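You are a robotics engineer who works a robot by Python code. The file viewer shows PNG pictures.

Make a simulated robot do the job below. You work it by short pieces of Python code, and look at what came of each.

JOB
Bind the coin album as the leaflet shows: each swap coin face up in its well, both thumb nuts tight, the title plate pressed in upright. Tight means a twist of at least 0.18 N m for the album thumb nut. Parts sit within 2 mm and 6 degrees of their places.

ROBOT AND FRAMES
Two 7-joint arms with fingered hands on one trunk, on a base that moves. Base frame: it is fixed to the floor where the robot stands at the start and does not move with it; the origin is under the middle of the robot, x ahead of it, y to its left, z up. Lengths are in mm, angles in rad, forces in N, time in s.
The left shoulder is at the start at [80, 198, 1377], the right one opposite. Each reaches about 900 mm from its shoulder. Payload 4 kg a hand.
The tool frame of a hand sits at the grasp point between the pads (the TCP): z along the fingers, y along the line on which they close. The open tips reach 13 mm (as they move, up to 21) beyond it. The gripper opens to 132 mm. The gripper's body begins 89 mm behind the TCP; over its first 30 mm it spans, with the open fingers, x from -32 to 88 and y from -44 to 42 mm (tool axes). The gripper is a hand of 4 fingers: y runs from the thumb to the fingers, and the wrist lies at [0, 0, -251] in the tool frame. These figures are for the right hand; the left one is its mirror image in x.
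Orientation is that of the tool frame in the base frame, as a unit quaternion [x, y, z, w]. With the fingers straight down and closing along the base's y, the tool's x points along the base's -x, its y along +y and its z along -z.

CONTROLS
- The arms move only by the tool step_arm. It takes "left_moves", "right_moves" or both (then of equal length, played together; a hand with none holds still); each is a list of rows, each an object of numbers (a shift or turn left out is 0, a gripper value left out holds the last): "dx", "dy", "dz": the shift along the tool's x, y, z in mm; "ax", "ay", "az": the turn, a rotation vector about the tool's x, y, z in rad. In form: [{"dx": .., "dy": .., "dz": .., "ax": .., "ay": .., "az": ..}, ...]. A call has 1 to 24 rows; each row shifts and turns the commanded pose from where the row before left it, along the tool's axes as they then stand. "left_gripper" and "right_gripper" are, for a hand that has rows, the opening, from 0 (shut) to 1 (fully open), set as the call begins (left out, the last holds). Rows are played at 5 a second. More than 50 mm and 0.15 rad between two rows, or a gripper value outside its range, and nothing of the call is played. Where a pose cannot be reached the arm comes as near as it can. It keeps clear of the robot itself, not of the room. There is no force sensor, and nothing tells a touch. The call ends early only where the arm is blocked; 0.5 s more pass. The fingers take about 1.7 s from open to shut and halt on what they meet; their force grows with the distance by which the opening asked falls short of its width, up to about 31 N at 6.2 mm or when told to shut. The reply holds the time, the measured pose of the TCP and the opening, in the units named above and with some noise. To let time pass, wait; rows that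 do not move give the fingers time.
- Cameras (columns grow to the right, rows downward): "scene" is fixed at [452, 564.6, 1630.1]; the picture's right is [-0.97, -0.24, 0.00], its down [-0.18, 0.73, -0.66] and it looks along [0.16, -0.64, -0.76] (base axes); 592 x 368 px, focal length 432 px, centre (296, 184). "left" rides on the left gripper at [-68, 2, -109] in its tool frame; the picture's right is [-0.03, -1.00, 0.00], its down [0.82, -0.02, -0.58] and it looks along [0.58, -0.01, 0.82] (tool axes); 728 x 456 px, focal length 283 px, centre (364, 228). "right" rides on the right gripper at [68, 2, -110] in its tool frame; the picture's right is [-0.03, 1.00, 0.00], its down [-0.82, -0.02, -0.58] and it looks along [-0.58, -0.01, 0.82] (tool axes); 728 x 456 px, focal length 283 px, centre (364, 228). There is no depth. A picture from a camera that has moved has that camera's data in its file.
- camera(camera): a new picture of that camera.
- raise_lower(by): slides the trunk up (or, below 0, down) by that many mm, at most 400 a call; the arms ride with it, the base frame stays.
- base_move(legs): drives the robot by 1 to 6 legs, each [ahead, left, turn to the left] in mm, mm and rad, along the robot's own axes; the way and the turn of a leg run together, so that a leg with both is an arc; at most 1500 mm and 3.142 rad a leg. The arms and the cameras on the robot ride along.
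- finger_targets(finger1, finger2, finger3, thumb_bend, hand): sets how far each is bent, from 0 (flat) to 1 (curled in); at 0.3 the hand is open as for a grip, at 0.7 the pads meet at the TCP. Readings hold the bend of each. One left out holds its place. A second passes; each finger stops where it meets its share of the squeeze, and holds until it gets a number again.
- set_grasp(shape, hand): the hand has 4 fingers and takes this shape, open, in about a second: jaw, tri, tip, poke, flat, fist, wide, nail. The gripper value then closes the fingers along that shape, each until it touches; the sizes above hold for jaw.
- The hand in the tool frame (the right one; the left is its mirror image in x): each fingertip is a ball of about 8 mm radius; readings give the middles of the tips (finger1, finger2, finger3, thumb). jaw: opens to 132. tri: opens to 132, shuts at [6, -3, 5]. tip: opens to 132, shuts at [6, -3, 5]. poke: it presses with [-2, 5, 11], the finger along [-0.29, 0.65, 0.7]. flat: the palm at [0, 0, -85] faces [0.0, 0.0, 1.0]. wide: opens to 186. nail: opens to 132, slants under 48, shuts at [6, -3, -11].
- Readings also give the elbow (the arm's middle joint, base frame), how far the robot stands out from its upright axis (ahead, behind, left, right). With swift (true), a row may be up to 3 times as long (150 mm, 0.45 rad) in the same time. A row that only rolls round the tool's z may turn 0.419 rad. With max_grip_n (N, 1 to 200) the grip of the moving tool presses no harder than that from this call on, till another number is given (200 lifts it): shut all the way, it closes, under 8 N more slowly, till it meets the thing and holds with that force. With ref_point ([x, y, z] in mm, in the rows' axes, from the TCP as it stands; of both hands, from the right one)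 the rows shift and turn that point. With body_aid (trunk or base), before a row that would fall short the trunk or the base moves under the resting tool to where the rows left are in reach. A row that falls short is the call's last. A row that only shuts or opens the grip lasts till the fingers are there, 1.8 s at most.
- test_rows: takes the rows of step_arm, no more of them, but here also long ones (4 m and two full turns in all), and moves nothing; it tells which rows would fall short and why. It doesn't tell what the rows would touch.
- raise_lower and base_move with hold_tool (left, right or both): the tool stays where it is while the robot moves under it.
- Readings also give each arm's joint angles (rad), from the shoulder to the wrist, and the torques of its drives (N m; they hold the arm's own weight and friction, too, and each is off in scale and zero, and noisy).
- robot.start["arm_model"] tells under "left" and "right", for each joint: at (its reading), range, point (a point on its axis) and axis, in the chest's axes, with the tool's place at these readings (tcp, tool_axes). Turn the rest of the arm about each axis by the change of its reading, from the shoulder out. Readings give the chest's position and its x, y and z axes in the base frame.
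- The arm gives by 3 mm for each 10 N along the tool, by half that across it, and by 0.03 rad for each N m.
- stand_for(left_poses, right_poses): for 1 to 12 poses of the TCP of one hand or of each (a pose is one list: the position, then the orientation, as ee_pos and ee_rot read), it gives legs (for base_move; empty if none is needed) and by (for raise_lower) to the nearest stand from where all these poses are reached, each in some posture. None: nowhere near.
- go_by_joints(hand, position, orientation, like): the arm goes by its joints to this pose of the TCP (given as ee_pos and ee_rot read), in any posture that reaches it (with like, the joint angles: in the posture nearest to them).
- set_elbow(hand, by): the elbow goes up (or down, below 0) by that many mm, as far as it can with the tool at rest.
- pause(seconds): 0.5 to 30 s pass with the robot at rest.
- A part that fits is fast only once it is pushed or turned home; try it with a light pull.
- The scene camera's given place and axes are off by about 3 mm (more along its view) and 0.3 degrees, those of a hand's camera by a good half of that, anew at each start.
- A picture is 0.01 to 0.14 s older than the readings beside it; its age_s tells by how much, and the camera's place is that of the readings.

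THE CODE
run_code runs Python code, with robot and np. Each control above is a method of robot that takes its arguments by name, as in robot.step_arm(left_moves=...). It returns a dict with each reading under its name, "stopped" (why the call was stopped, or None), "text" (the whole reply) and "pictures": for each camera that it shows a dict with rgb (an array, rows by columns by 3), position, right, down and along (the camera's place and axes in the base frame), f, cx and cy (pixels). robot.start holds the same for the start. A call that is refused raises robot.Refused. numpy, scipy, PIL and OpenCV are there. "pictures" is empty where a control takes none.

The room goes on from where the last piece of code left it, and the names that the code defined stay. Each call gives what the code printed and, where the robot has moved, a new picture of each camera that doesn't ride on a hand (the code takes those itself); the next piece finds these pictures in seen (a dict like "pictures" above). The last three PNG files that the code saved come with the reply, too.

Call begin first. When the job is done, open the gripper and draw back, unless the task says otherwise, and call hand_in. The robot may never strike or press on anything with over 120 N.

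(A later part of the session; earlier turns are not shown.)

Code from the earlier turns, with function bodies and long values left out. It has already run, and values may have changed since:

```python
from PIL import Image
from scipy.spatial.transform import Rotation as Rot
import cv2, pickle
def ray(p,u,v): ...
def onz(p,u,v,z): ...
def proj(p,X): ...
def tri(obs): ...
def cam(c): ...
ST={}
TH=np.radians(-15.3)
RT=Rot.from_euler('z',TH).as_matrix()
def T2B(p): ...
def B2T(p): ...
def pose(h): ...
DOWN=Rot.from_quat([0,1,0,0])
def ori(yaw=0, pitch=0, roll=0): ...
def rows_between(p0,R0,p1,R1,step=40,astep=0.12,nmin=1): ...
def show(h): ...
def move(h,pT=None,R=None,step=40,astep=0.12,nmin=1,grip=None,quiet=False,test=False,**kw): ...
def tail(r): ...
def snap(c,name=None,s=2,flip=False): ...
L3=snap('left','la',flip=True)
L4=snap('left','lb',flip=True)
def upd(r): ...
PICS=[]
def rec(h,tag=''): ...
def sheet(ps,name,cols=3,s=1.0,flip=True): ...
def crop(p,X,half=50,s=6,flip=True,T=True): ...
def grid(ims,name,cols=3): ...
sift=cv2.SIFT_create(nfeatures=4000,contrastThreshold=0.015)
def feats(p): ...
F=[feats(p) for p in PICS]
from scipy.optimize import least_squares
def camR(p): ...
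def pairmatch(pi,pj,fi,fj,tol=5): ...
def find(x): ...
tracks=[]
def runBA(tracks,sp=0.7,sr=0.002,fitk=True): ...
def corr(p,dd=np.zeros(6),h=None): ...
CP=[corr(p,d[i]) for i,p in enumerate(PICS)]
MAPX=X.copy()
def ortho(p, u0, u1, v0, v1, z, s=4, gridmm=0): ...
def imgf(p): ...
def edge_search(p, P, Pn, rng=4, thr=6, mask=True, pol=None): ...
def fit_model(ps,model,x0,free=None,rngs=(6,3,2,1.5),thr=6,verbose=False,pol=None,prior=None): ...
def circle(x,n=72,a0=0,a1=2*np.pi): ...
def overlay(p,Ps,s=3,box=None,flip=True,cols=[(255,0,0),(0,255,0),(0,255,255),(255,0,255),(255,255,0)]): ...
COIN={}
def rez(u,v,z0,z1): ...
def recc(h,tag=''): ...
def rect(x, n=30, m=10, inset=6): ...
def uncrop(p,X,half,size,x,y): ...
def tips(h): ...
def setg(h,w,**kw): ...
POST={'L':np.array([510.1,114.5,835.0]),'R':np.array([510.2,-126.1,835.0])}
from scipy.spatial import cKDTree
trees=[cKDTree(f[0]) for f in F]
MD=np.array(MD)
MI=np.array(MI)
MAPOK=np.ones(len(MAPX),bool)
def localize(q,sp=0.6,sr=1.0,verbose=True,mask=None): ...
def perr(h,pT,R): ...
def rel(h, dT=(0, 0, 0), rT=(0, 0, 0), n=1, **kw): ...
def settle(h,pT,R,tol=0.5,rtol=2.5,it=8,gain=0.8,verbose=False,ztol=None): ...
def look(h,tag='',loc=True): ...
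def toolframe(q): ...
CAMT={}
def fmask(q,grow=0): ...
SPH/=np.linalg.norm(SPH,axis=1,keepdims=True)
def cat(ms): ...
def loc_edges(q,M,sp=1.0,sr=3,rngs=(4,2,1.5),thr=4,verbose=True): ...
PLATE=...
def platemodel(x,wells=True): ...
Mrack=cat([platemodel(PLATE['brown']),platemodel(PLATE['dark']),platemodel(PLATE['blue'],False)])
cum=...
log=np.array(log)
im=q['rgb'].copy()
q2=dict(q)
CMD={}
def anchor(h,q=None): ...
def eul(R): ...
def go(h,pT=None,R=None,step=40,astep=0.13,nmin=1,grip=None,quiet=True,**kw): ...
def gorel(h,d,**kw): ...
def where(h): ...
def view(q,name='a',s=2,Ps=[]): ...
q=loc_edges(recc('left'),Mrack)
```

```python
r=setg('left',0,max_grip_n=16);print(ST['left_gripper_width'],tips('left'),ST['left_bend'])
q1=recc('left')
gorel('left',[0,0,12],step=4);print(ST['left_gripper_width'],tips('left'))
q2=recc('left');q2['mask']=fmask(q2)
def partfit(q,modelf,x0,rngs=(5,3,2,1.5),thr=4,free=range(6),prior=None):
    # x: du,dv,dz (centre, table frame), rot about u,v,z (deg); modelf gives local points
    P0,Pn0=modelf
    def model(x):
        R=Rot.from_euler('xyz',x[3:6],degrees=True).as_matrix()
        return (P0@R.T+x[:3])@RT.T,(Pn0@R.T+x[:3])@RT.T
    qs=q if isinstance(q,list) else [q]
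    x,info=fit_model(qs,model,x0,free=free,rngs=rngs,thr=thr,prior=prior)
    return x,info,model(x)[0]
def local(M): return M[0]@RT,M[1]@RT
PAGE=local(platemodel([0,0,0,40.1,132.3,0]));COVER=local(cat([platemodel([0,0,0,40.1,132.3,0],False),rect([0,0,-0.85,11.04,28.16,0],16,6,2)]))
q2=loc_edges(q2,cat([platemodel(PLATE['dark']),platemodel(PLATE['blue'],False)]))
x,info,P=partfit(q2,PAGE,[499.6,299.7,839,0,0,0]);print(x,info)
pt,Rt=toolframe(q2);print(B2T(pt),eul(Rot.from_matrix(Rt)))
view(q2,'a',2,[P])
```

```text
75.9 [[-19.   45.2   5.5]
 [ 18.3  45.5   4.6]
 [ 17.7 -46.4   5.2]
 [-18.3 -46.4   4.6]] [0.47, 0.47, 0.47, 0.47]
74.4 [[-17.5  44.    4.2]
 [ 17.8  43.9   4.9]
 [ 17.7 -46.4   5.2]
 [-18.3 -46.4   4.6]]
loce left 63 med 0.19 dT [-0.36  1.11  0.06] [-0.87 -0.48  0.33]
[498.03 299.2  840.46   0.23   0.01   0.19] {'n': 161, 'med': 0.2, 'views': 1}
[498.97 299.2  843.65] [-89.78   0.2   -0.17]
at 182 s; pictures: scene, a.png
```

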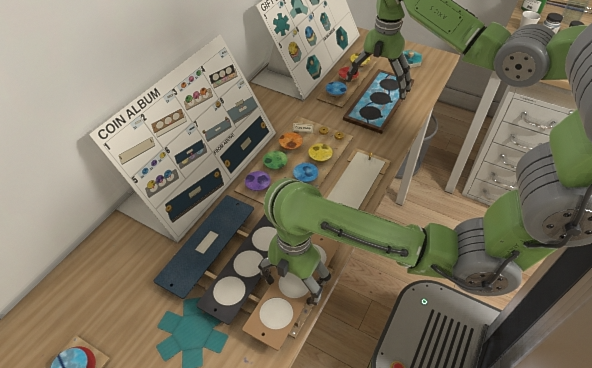

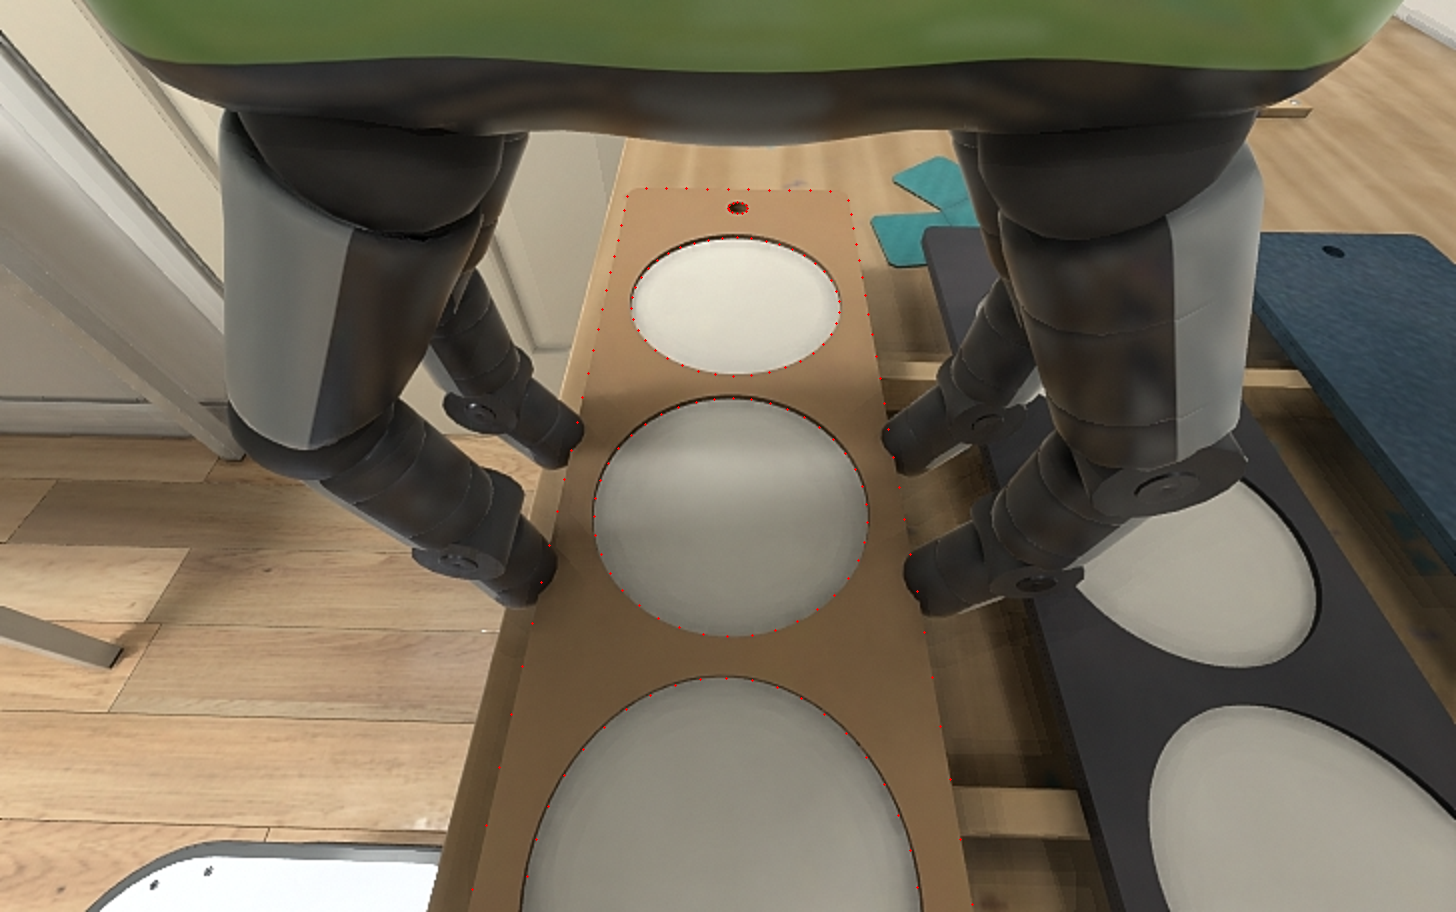

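```python
SV=CP[:29]
def seg(A,B,n):
    A=np.array(A,float);B=np.array(B,float);P=A+(B-A)*np.linspace(0,1,n)[:,None];d=(B-A)/np.linalg.norm(B-A)*0.05
    return P@RT.T,(P+d)@RT.T
def lineU(x,u0,u1,n): return seg([u0,x[0],x[1]],[u1,x[0]+x[2],x[1]],n)   # along u at v=x0
def lineV(x,v0,v1,n): return seg([x[0],v0,x[1]],[x[0]+x[2],v1,x[1]],n)
STAT={}
for name,f,x0 in [('jigL',lambda x:lineU(x,463,558,14),[137,809,0]),('jigR',lambda x:lineU(x,463,558,14),[-148.5,809,0]),
    ('jigFL',lambda x:lineV(x,87,134,8),[560.7,809,0]),('jigFR',lambda x:lineV(x,-146,-99,8),[560.7,809,0]),
    ('jigNL',lambda x:lineV(x,87,134,8),[459.3,809,0]),('jigNR',lambda x:lineV(x,-146,-99,8),[459.3,809,0]),
    ('trayN',lambda x:lineV(x,-180,130,30),[587.5,806,0]),('trayL',lambda x:lineU(x,592,760,16),[135,806,0]),('trayR',lambda x:lineU(x,592,760,16),[-190,806,0]),
    ]:
    x,info=fit_model(SV,f,x0,rngs=(5,3,2,1.5),thr=3);STAT[name]=f(x);print(name,x,info)
view(CP[0],'a',2,[cat(list(STAT.values()))[0]])
view(CP[20],'b',2,[cat(list(STAT.values()))[0]])
gorel('left',[0,0,22],step=10)
go('left',[511,-5.8,862],ori(270.1),step=25)
print(ST['left_gripper_width'],ST['left_joint angles'])
```

```text
jigL [137.76 808.03   0.24] {'n': 190, 'med': 0.15, 'views': 19}
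jigR [-149.66  808.02    0.27] {'n': 174, 'med': 0.18, 'views': 16}
jigFL [561.58 808.02  -0.11] {'n': 161, 'med': 0.14, 'views': 22}
jigFR [561.99 808.25  -0.13] {'n': 138, 'med': 0.11, 'views': 20}
jigNL [458.23 807.72  -0.  ] {'n': 83, 'med': 0.2, 'views': 12}
jigNR [458.81 808.23  -0.02] {'n': 94, 'med': 0.14, 'views': 14}
trayN [585.7  806.09  -0.57] {'n': 632, 'med': 0.15, 'views': 28}
trayL [134.22 805.82   0.4 ] {'n': 253, 'med': 0.18, 'views': 24}
trayR [-190.76  805.93    0.32] {'n': 221, 'med': 0.14, 'views': 17}
go left [511.   -5.8 862. ] [-89.9  -0.   -0. ] read err [-0.03 -2.77  2.5 ] [-2.42 -3.18  1.5 ] w 74.3
74.3 [-0.545, 0.155, 0.044, 1.682, 2.236, 2.395, 2.782]
at 187 s; pictures: scene, a.png, b.png
```

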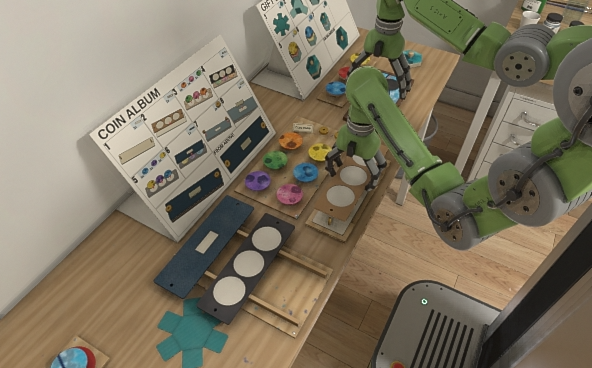

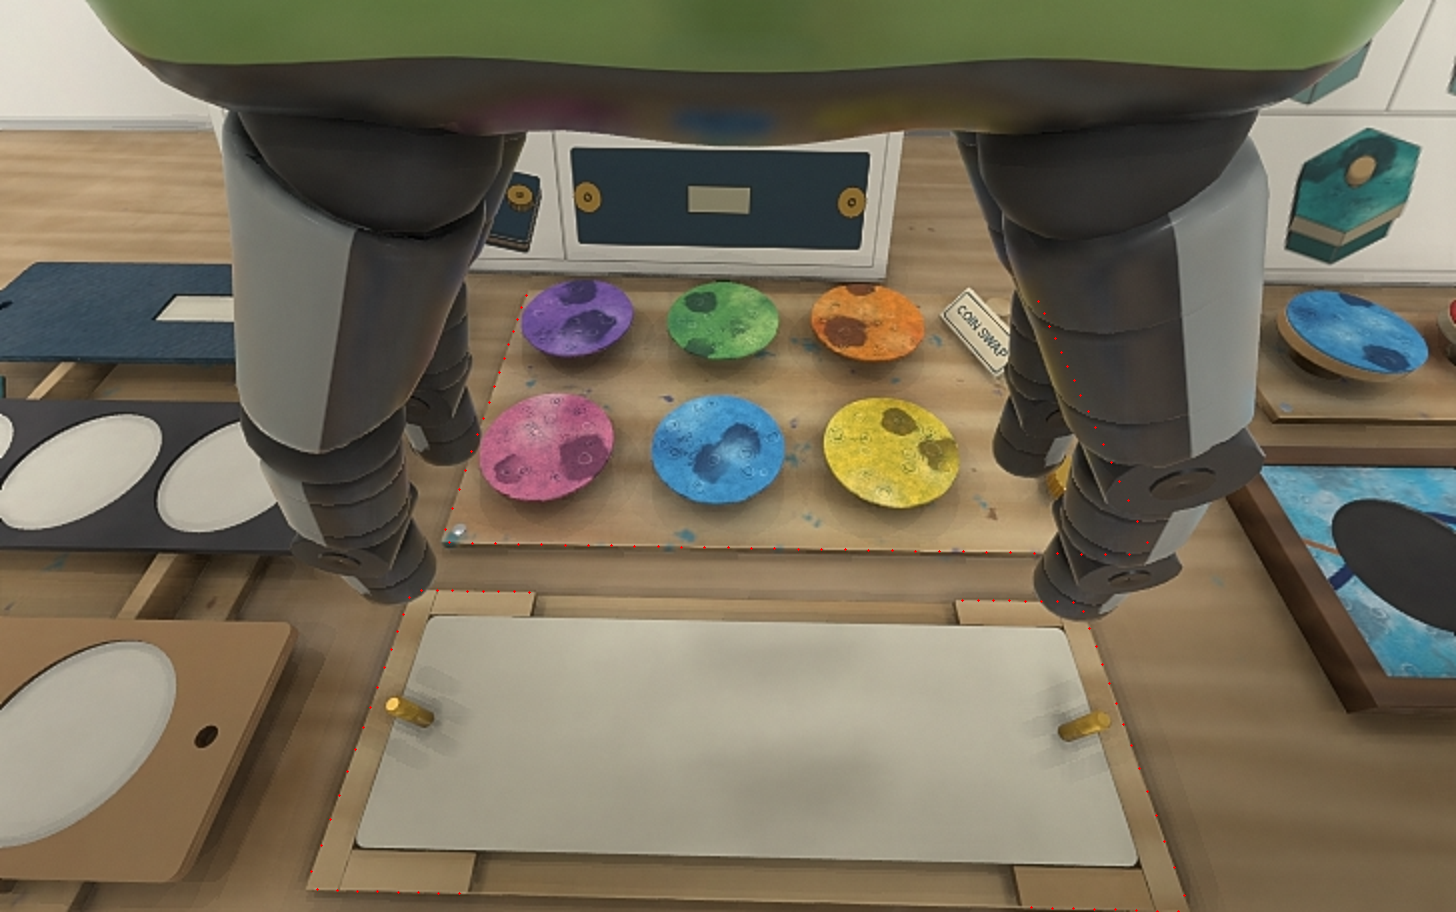

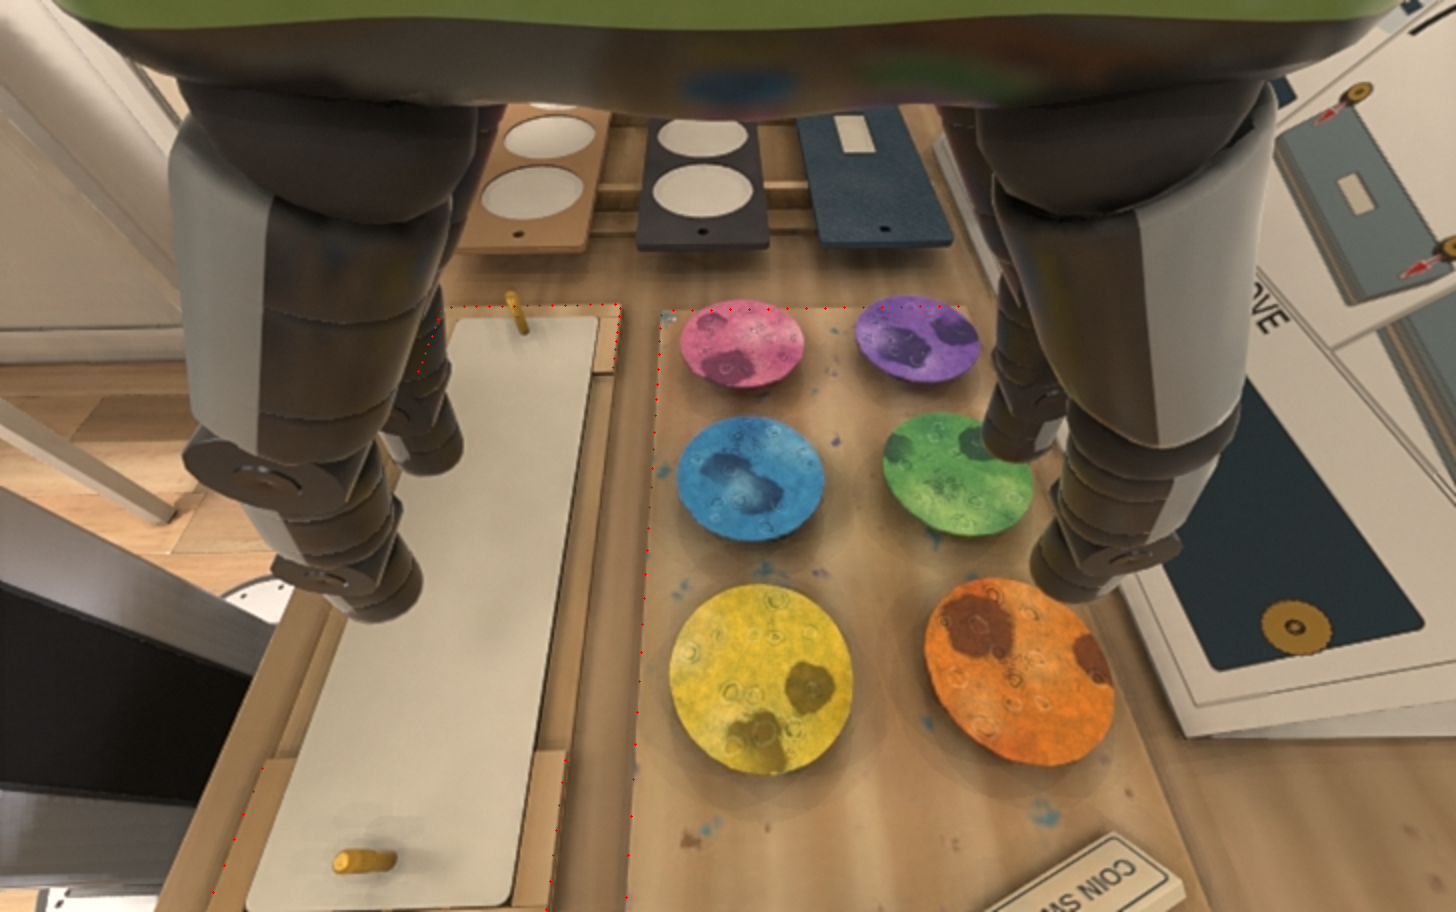

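```python
anchor('right')
go('right',[525,-185,875],ori(90),step=25)
ONTRAY=set(COIN)
def static(extra=[]):
    ms=list(STAT.values())+[circle(COIN[n],36) for n in ONTRAY]+extra
    return cat(ms)
def occl(q,polys):
    m=fmask(q)
    for P in polys: cv2.fillConvexPoly(m,cv2.convexHull(np.clip(proj(q,P),-3000,3000).astype(np.int32)),0)
    return m
def platebox(x,g=3):
    R=Rot.from_euler('xyz',x[3:6],degrees=True).as_matrix()
    return (np.array([[a*(40+g),b*(132+g),c] for a in (-1,1) for b in (-1,1) for c in (0,-6)])@R.T+x[:3])@RT.T
def handboxes(h):
    p,R=CMD[h];out=[]
    for T in np.array(ST[h+'_fingertips']):
        s=np.sign(T[1])
        out.append(R.apply(np.r_[SPH*10+T,SPH*13+T+[0,s*12,-18],SPH*16+[T[0],s*65,-52]])+p)
    return out
def holes(x):
    R=Rot.from_euler('xyz',x[3:6],degrees=True).as_matrix()
    return R@[0,120.3,0]+x[:3],R@[0,-120.3,0]+x[:3]
def measure_plate(model,x0,extra=[],save=True):
    qs=[]
    for h in ('left','right'):
        q=recc(h);q['mask']=occl(q,[platebox(np.array(x0,float))]+(handboxes('left') if h=='right' else []))
        q=loc_edges(q,static(extra),sp=0.7,sr=1.5);q['mask']=occl(q,handboxes('left') if h=='right' else []);qs.append(q)
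    xs=[]
    for q in qs:
        x,info,P=partfit(q,model,x0);xs.append(x);print(q['h'],x,info,'holes-posts',holes(x)[0]-POST['L'],holes(x)[1]-POST['R'])
    x,info,P=partfit(qs,model,xs[0]);print('both',x,info,'holes-posts',holes(x)[0]-POST['L'],holes(x)[1]-POST['R'])
    if save:
        for q,n in zip(qs,'ab'): view(q,n,2,[P,static(extra)[0]])
    return x,qs
RACK=[platemodel(PLATE['dark']),platemodel(PLATE['blue'],False)]
x,qs=measure_plate(PAGE,[510,-7.5,860.5,0,0,0],RACK)
```

```text
loce left 75 med 0.3 dT [-0.13 -0.16  0.34] [0.47 0.81 0.48]
loce right 113 med 0.15 dT [ 1.26  0.31 -0.01] [-1.49 -0.45  0.25]
left [509.86  -6.64 861.06   0.26  -0.18   0.16] {'n': 156, 'med': 0.21, 'views': 1} holes-posts [-0.58 -0.85 26.6 ] [ 0.   -0.84 25.52]
right [509.55  -5.4  861.36   0.77   0.04   0.23] {'n': 92, 'med': 0.25, 'views': 1} holes-posts [-1.04  0.39 27.97] [-0.16  0.41 24.75]
both [509.82  -6.67 861.17   0.16  -0.33   0.15] {'n': 247, 'med': 0.28, 'views': 2} holes-posts [-0.59 -0.87 26.49] [-0.06 -0.86 25.84]
at 189 s; pictures: scene, a.png, b.png
```

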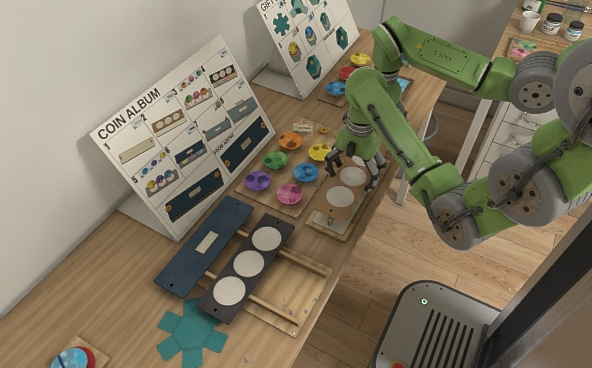

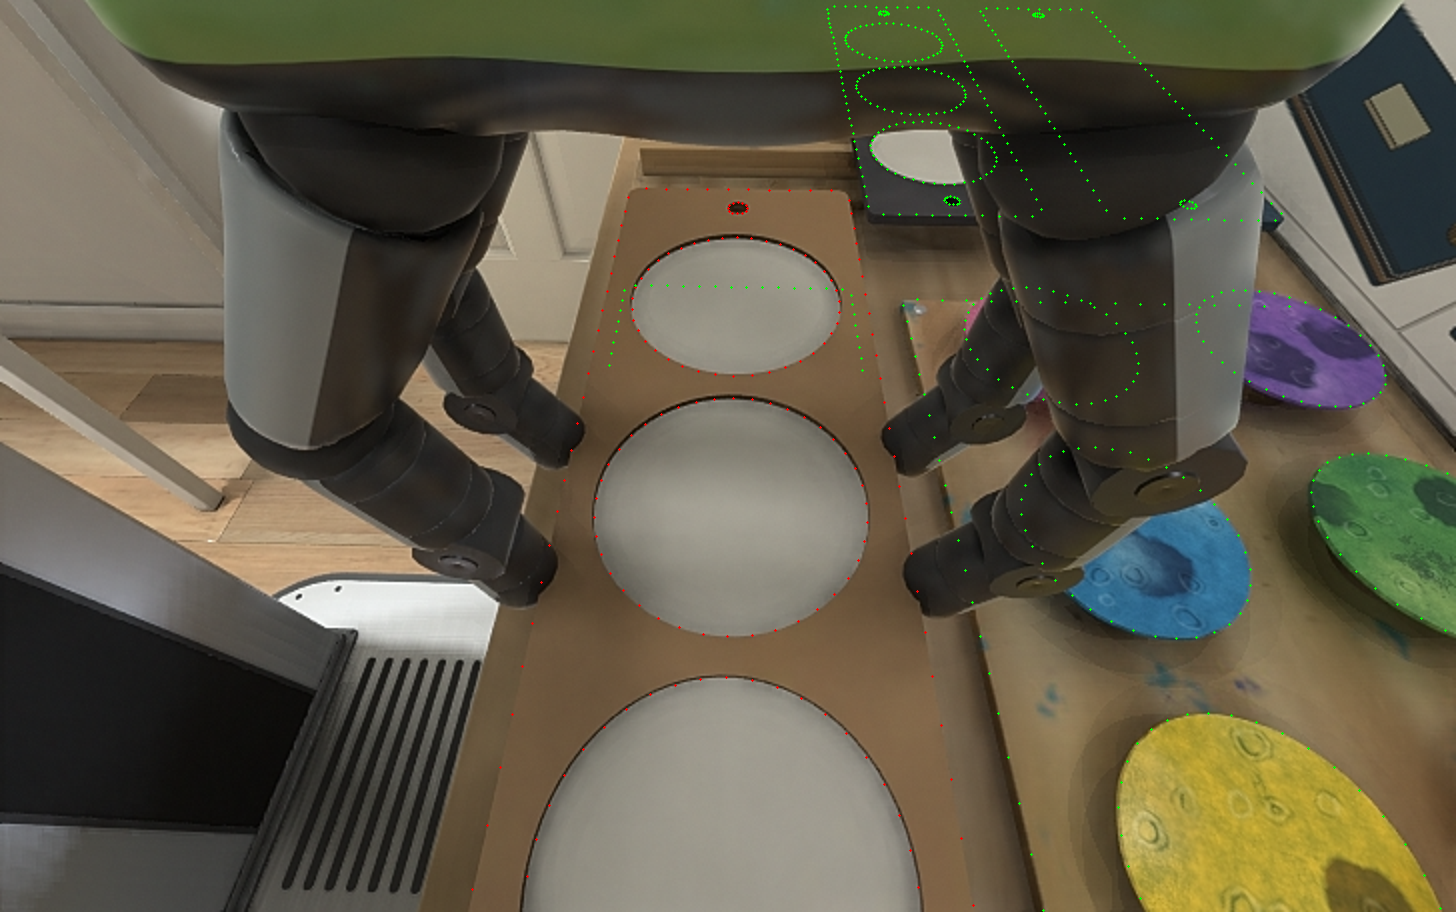

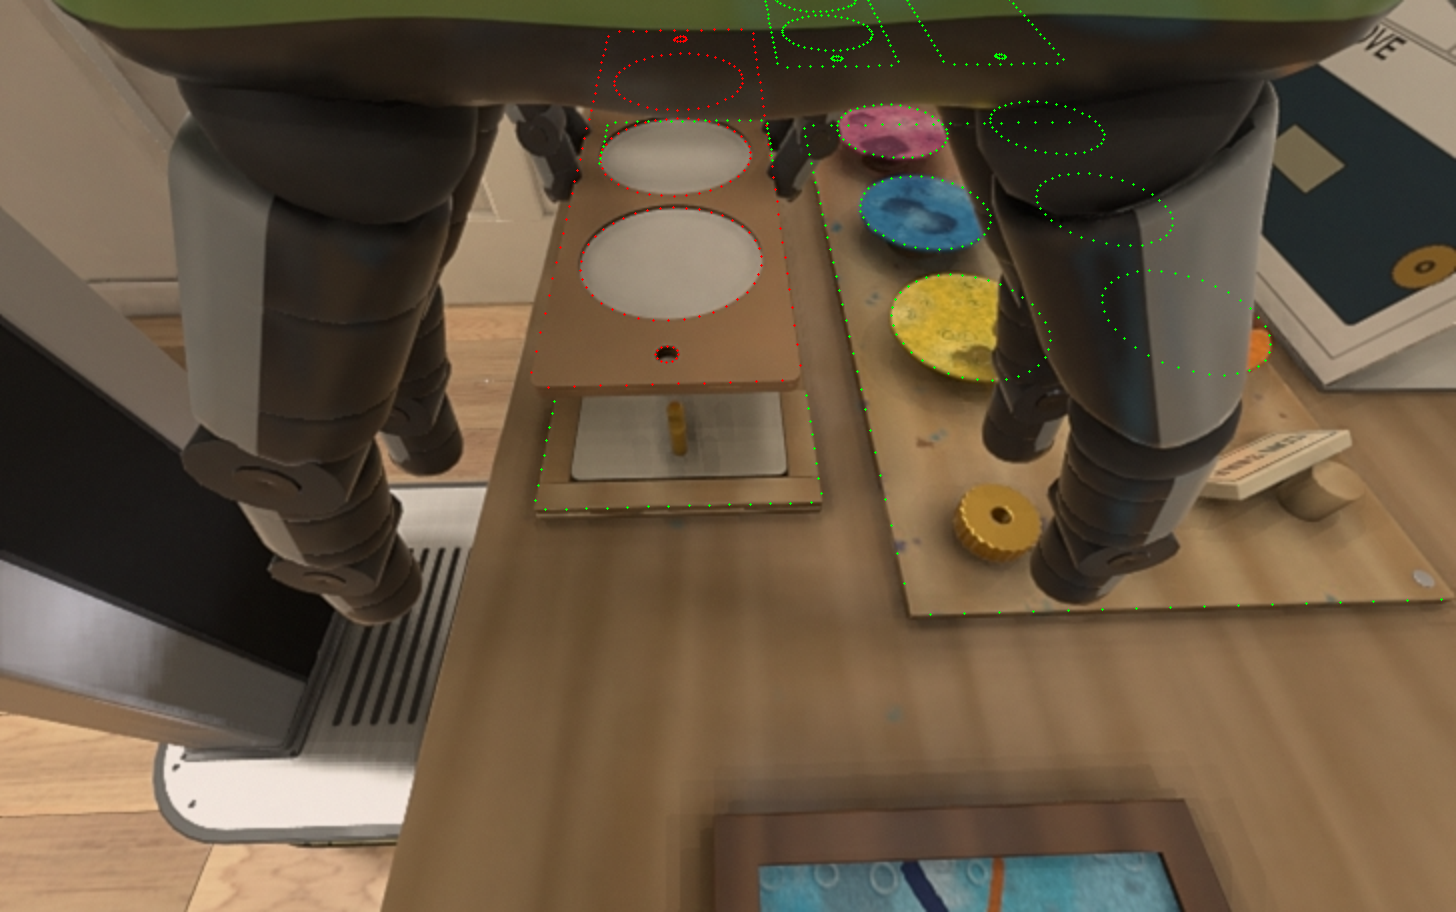

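```python
gorel('left',[0.3,0.6,-19],step=6)
x,qs=measure_plate(PAGE,[510.1,-6,842,0.2,-0.2,0.15],RACK,save=False)
grid([crop(qs[0],POST['L'],50,8),crop(qs[1],POST['R'],50,8)],'a',2)
```

```text
go left [511.3  -5.2 843. ] [-89.9  -0.   -0. ] read err [-1.44 -2.33  2.7 ] [-1.21 -1.59  1.5 ] w 74.3
loce left 64 med 0.23 dT [ 0.35 -0.25 -0.19] [-0.11  0.66  0.58]
loce right 105 med 0.16 dT [ 1.21  0.3  -0.07] [-1.37 -0.69  0.12]
left [510.37  -5.98 841.46   0.3   -0.08   0.14] {'n': 153, 'med': 0.22, 'views': 1} holes-posts [-0.03 -0.18  7.08] [ 0.46 -0.18  5.84]
right [510.35  -5.6  841.19   0.08  -0.04   0.09] {'n': 117, 'med': 0.19, 'views': 1} holes-posts [0.07 0.2  6.36] [0.33 0.2  6.02]
both [510.34  -6.   841.55   0.15  -0.18   0.13] {'n': 267, 'med': 0.21, 'views': 2} holes-posts [-0.04 -0.2   6.85] [ 0.41 -0.2   6.24]
at 191 s; pictures: scene, a.png
```

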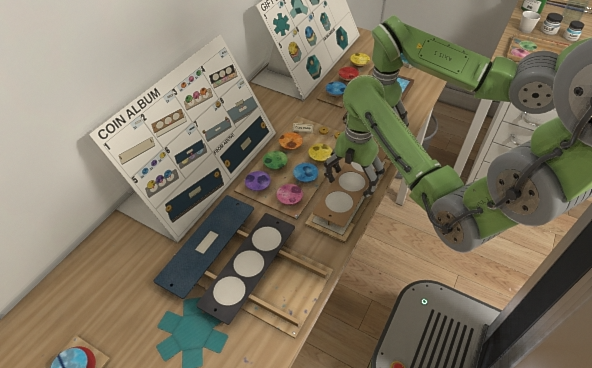

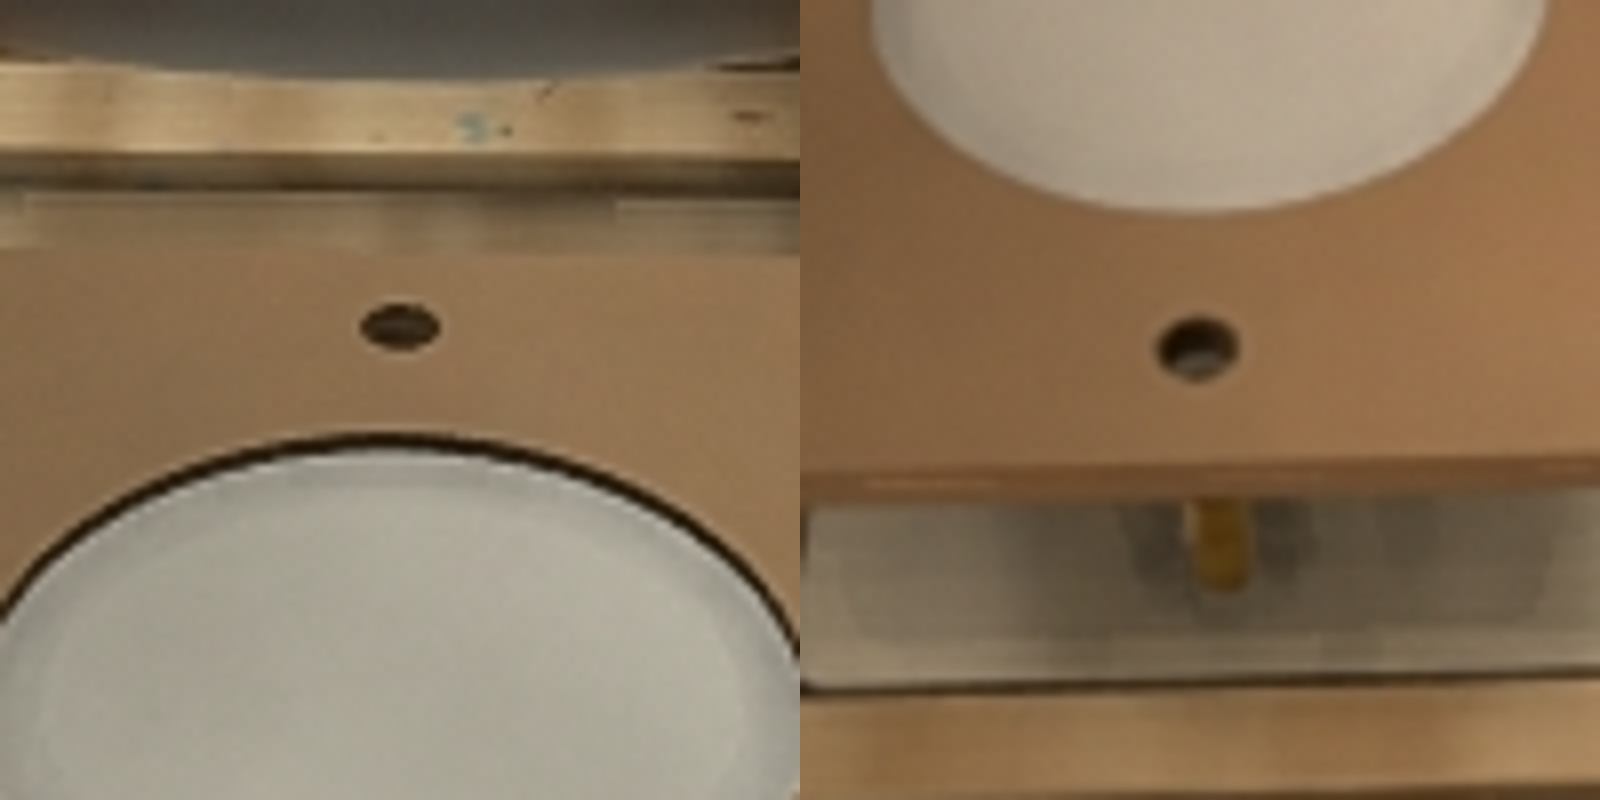

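```python
gorel('left',[-0.1,0,-3.5],step=1.5)
x,qs=measure_plate(PAGE,[510.2,-6,838,0.15,-0.1,0.13],RACK,save=False)
ims=[crop(qs[0],POST['L'],50,6),crop(qs[1],POST['R'],50,6)]
if abs(x[3])<0.6 and x[2]<839.2:
    gorel('left',[0,0,-5],step=2)
    x,qs=measure_plate(PAGE,[510.2,-6,833,0.15,-0.1,0.13],RACK,save=False)
    ims+=[crop(qs[0],POST['L'],50,6),crop(qs[1],POST['R'],50,6)]
grid(ims,'a',2)
```

```text
loce left 59 med 0.26 dT [-0.43  0.34 -0.25] [0.19 0.58 0.86]
loce right 108 med 0.17 dT [ 1.22  0.3  -0.01] [-1.39 -0.64  0.25]
left [509.97  -5.61 837.18   0.29   0.1    0.09] {'n': 157, 'med': 0.22, 'views': 1} holes-posts [-0.32  0.19  2.79] [-0.04  0.19  1.57]
right [509.83  -5.48 836.64   0.03   0.02   0.16] {'n': 124, 'med': 0.16, 'views': 1} holes-posts [-0.6   0.32  1.7 ] [-0.04  0.32  1.58]
both [509.93  -5.58 837.13   0.24  -0.05   0.09] {'n': 281, 'med': 0.23, 'views': 2} holes-posts [-0.36  0.21  2.62] [-0.08  0.22  1.63]
loce left 49 med 0.16 dT [-0.8  -0.37  0.54] [ 0.45 -0.99 -0.49]
loce right 110 med 0.17 dT [ 1.22  0.26 -0.02] [-1.45 -0.62  0.3 ]
left [510.47  -4.84 831.57   0.33   0.26   0.07] {'n': 153, 'med': 0.18, 'views': 1} holes-posts [ 0.23  0.96 -2.74] [ 0.4   0.97 -4.13]
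right [510.16  -4.46 831.37   0.11  -0.     0.08] {'n': 123, 'med': 0.23, 'views': 1} holes-posts [-0.11  1.34 -3.4 ] [ 0.13  1.34 -3.86]
both [510.4   -4.88 831.71   0.18   0.09   0.04] {'n': 277, 'med': 0.26, 'views': 2} holes-posts [ 0.21  0.92 -2.9 ] [ 0.29  0.92 -3.68]
at 195 s; pictures: scene, a.png
```

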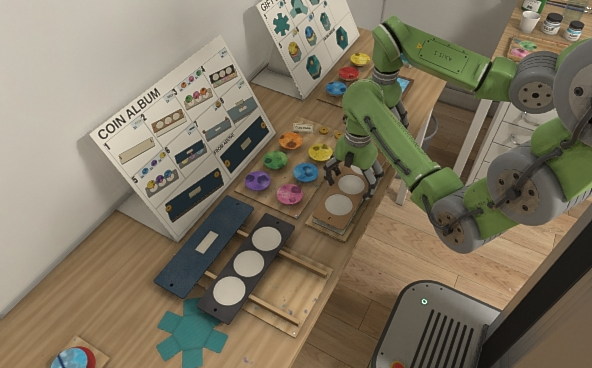

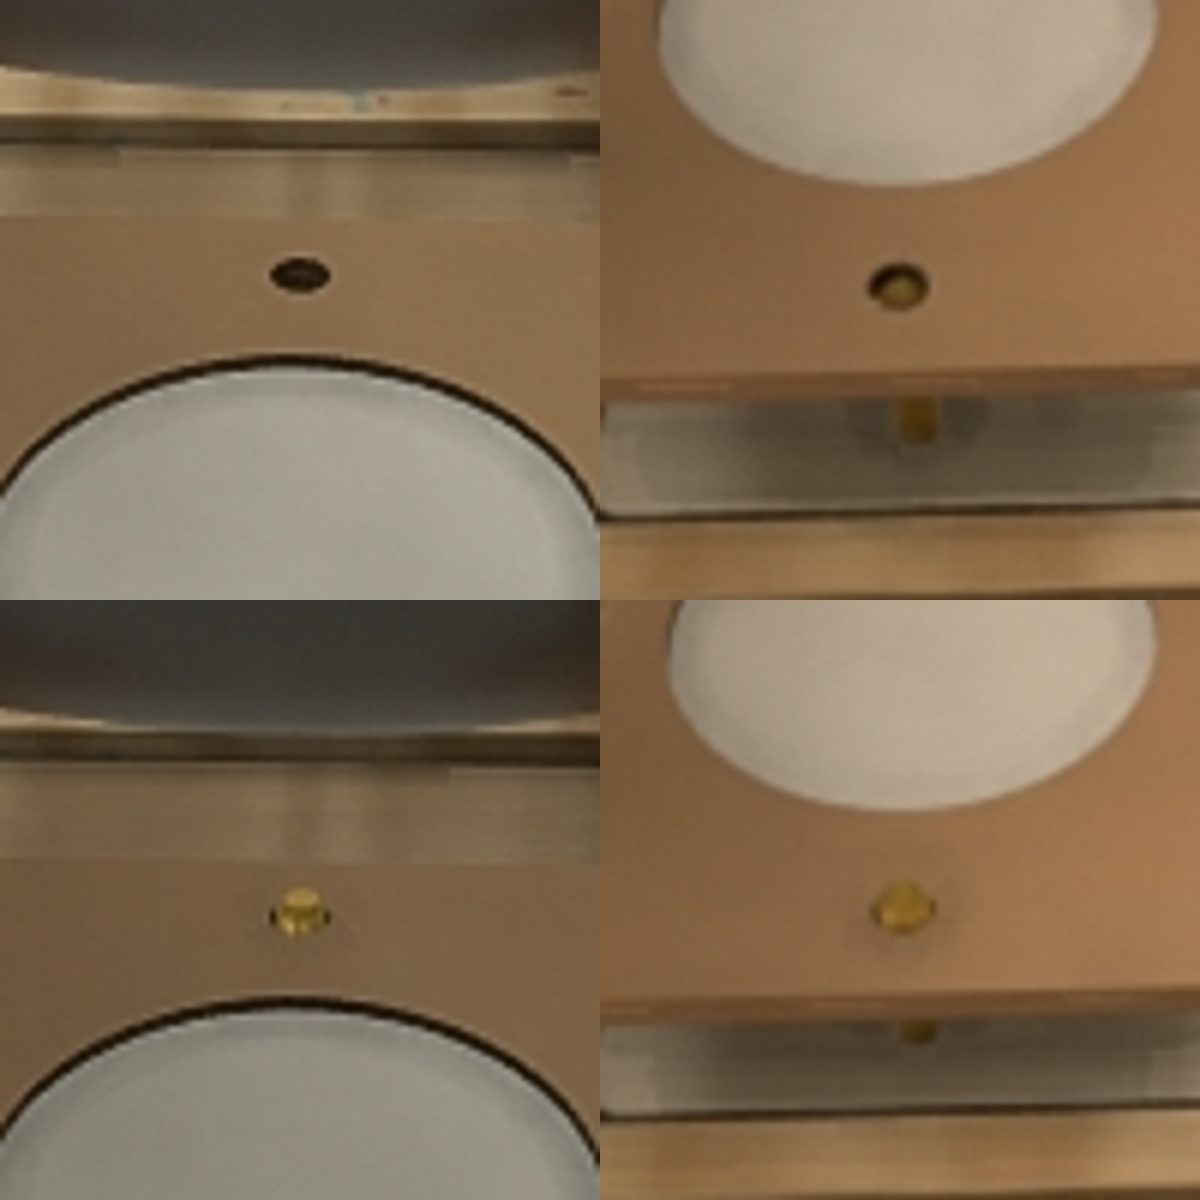

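```python
gorel('left',[-0.1,-1.0,-8],step=3)
x,qs=measure_plate(PAGE,[510.2,-5.5,823.5,0.15,0,0.1],RACK,save=False)
gorel('left',[0,-5.8-x[1],817-x[2]],step=3)
x,qs=measure_plate(PAGE,[510.2,-5.7,817,0.15,0,0.1],RACK,save=False)
setg('left',92);print(ST['left_gripper_width'])
gorel('left',[0,0,40],step=10)
x,qs=measure_plate(PAGE,[510.2,-5.7,814,0,0,0.1],RACK)
```

```text
loce left 60 med 0.23 dT [-0.7  -0.71  0.91] [ 0.    0.04 -0.02]
loce right 111 med 0.18 dT [1.23 0.33 0.  ] [-1.5  -0.58  0.25]
left [510.58  -5.8  823.77   0.3    0.1    0.1 ] {'n': 153, 'med': 0.21, 'views': 1} holes-posts [  0.28   0.   -10.6 ] [  0.58   0.   -11.85]
right [510.46  -5.29 823.87   0.52   0.08   0.15] {'n': 143, 'med': 0.27, 'views': 1} holes-posts [  0.05   0.5  -10.04] [  0.56   0.51 -12.22]
both [510.55  -5.78 823.79   0.25  -0.02   0.1 ] {'n': 295, 'med': 0.23, 'views': 2} holes-posts [  0.23   0.02 -10.68] [  0.56   0.02 -11.74]
loce left 56 med 0.19 dT [ 0.17 -0.32  0.35] [-0.07 -0.86 -0.26]
loce right 109 med 0.17 dT [1.22 0.34 0.04] [-1.56 -0.54  0.21]
left [510.97  -6.18 817.18   0.29   0.     0.08] {'n': 155, 'med': 0.21, 'views': 1} holes-posts [  0.71  -0.38 -17.2 ] [  0.92  -0.38 -18.43]
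right [510.98  -5.81 817.16   0.43  -0.27   0.05] {'n': 154, 'med': 0.25, 'views': 1} holes-posts [  0.77  -0.02 -16.95] [  0.9   -0.01 -18.74]
both [510.95  -6.16 817.18   0.27  -0.09   0.08] {'n': 307, 'med': 0.24, 'views': 2} holes-posts [  0.68  -0.36 -17.25] [  0.92  -0.36 -18.39]
88.8
loce left 92 med 0.16 dT [-0.32 -0.8   1.  ] [-0.09  1.14  0.48]
loce right 114 med 0.17 dT [ 1.22  0.32 -0.07] [-1.52 -0.49  0.29]
left [510.9   -6.26 813.98  -0.09  -0.03   0.07] {'n': 169, 'med': 0.19, 'views': 1} holes-posts [  0.66  -0.46 -21.2 ] [  0.85  -0.46 -20.84]
right [510.95  -5.93 813.65  -0.13  -0.06   0.12] {'n': 167, 'med': 0.23, 'views': 1} holes-posts [  0.59  -0.13 -21.62] [  1.01  -0.13 -21.07]
both [510.93  -6.22 813.97  -0.12  -0.04   0.09] {'n': 336, 'med': 0.23, 'views': 2} holes-posts [  0.63  -0.42 -21.29] [  0.92  -0.42 -20.78]
at 203 s; pictures: scene, a.png, b.png
```

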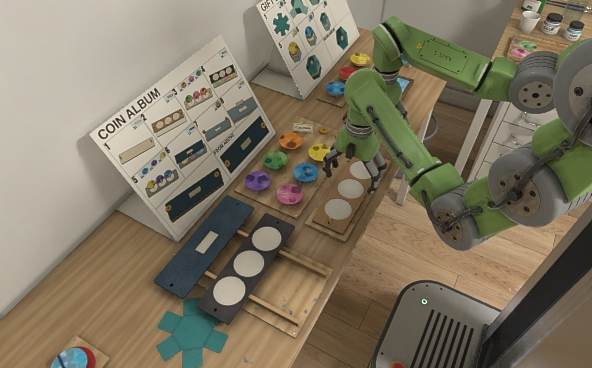

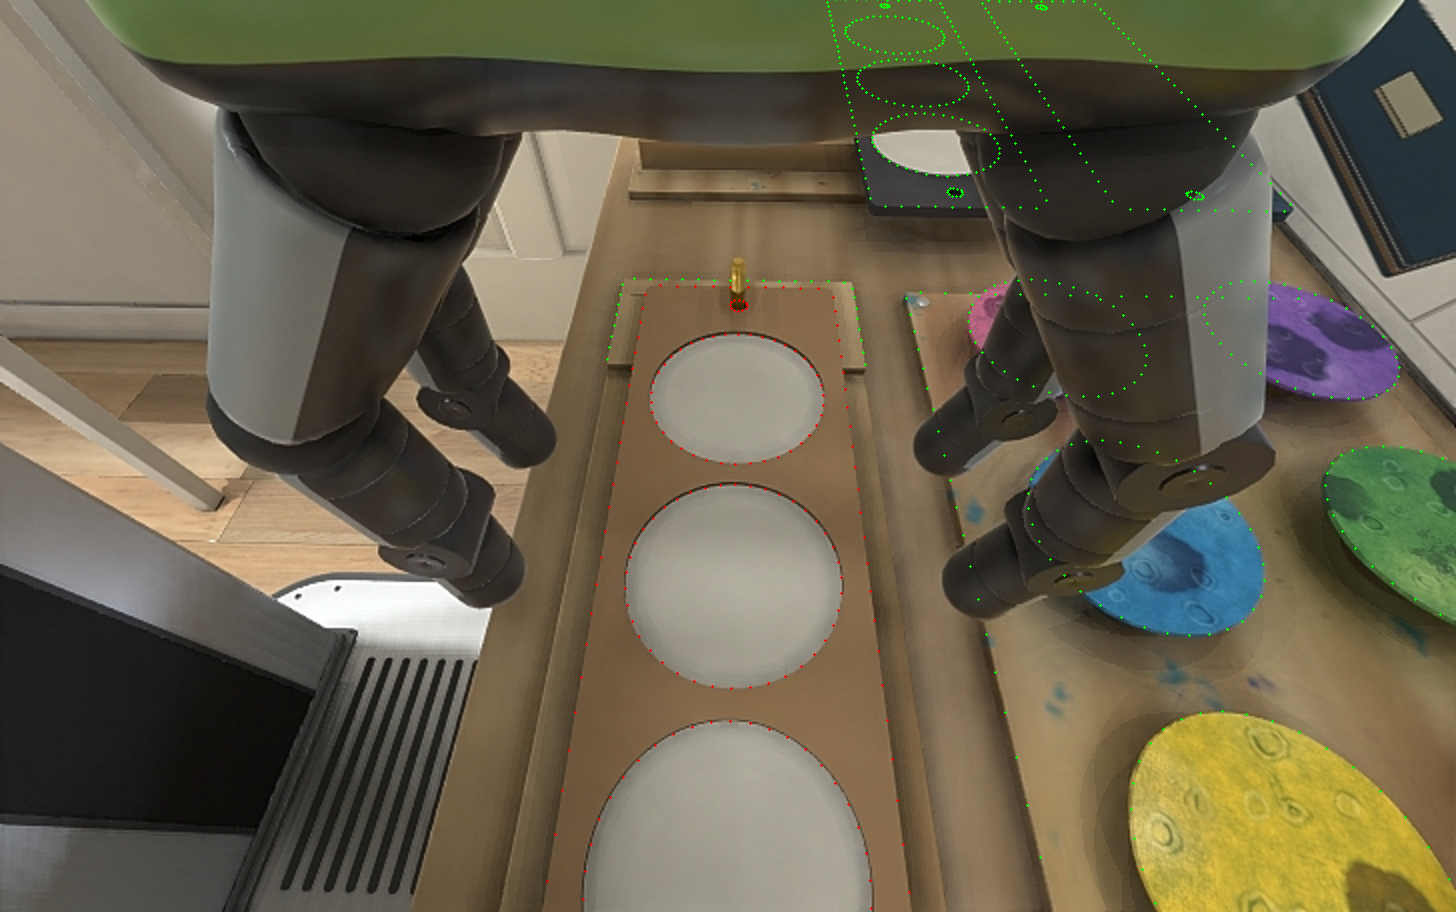

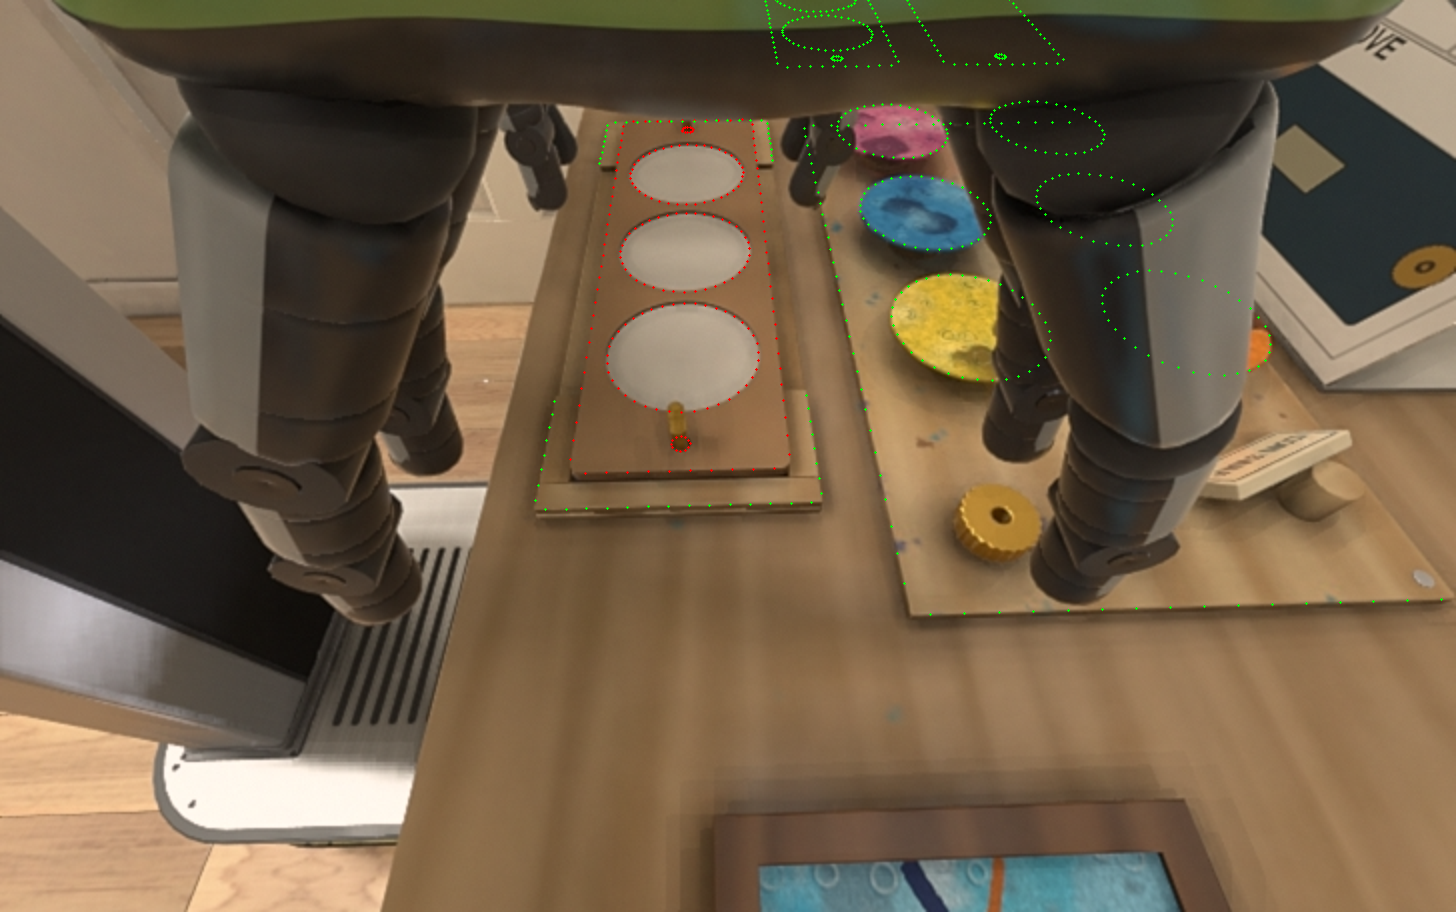

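```python
BROWN=np.array([510.93,-6.2,813.95,0,0,0.09])
def pc(p,box,s):
    im=Image.fromarray(p['rgb']).rotate(180).crop(box);return im.resize((im.width*s,im.height*s),Image.BICUBIC)
A_=pc(L4,(232,122,372,232),6);B_=pc(L3,(225,228,365,338),6)
grid([A_,B_],'a',2)
TEX={}
for n,i in dict(green=9,pink=9,orange=16,yellow=9,purple=9,blue=9).items():
    c=COIN[n];TEX[n]=np.array(ortho(CP[i],c[0]-35,c[0]+35,c[1]-35,c[1]+35,823.7,4))
grid([Image.fromarray(t) for t in TEX.values()],'b',6)
```

```text
at 203 s; pictures: a.png, b.png
```

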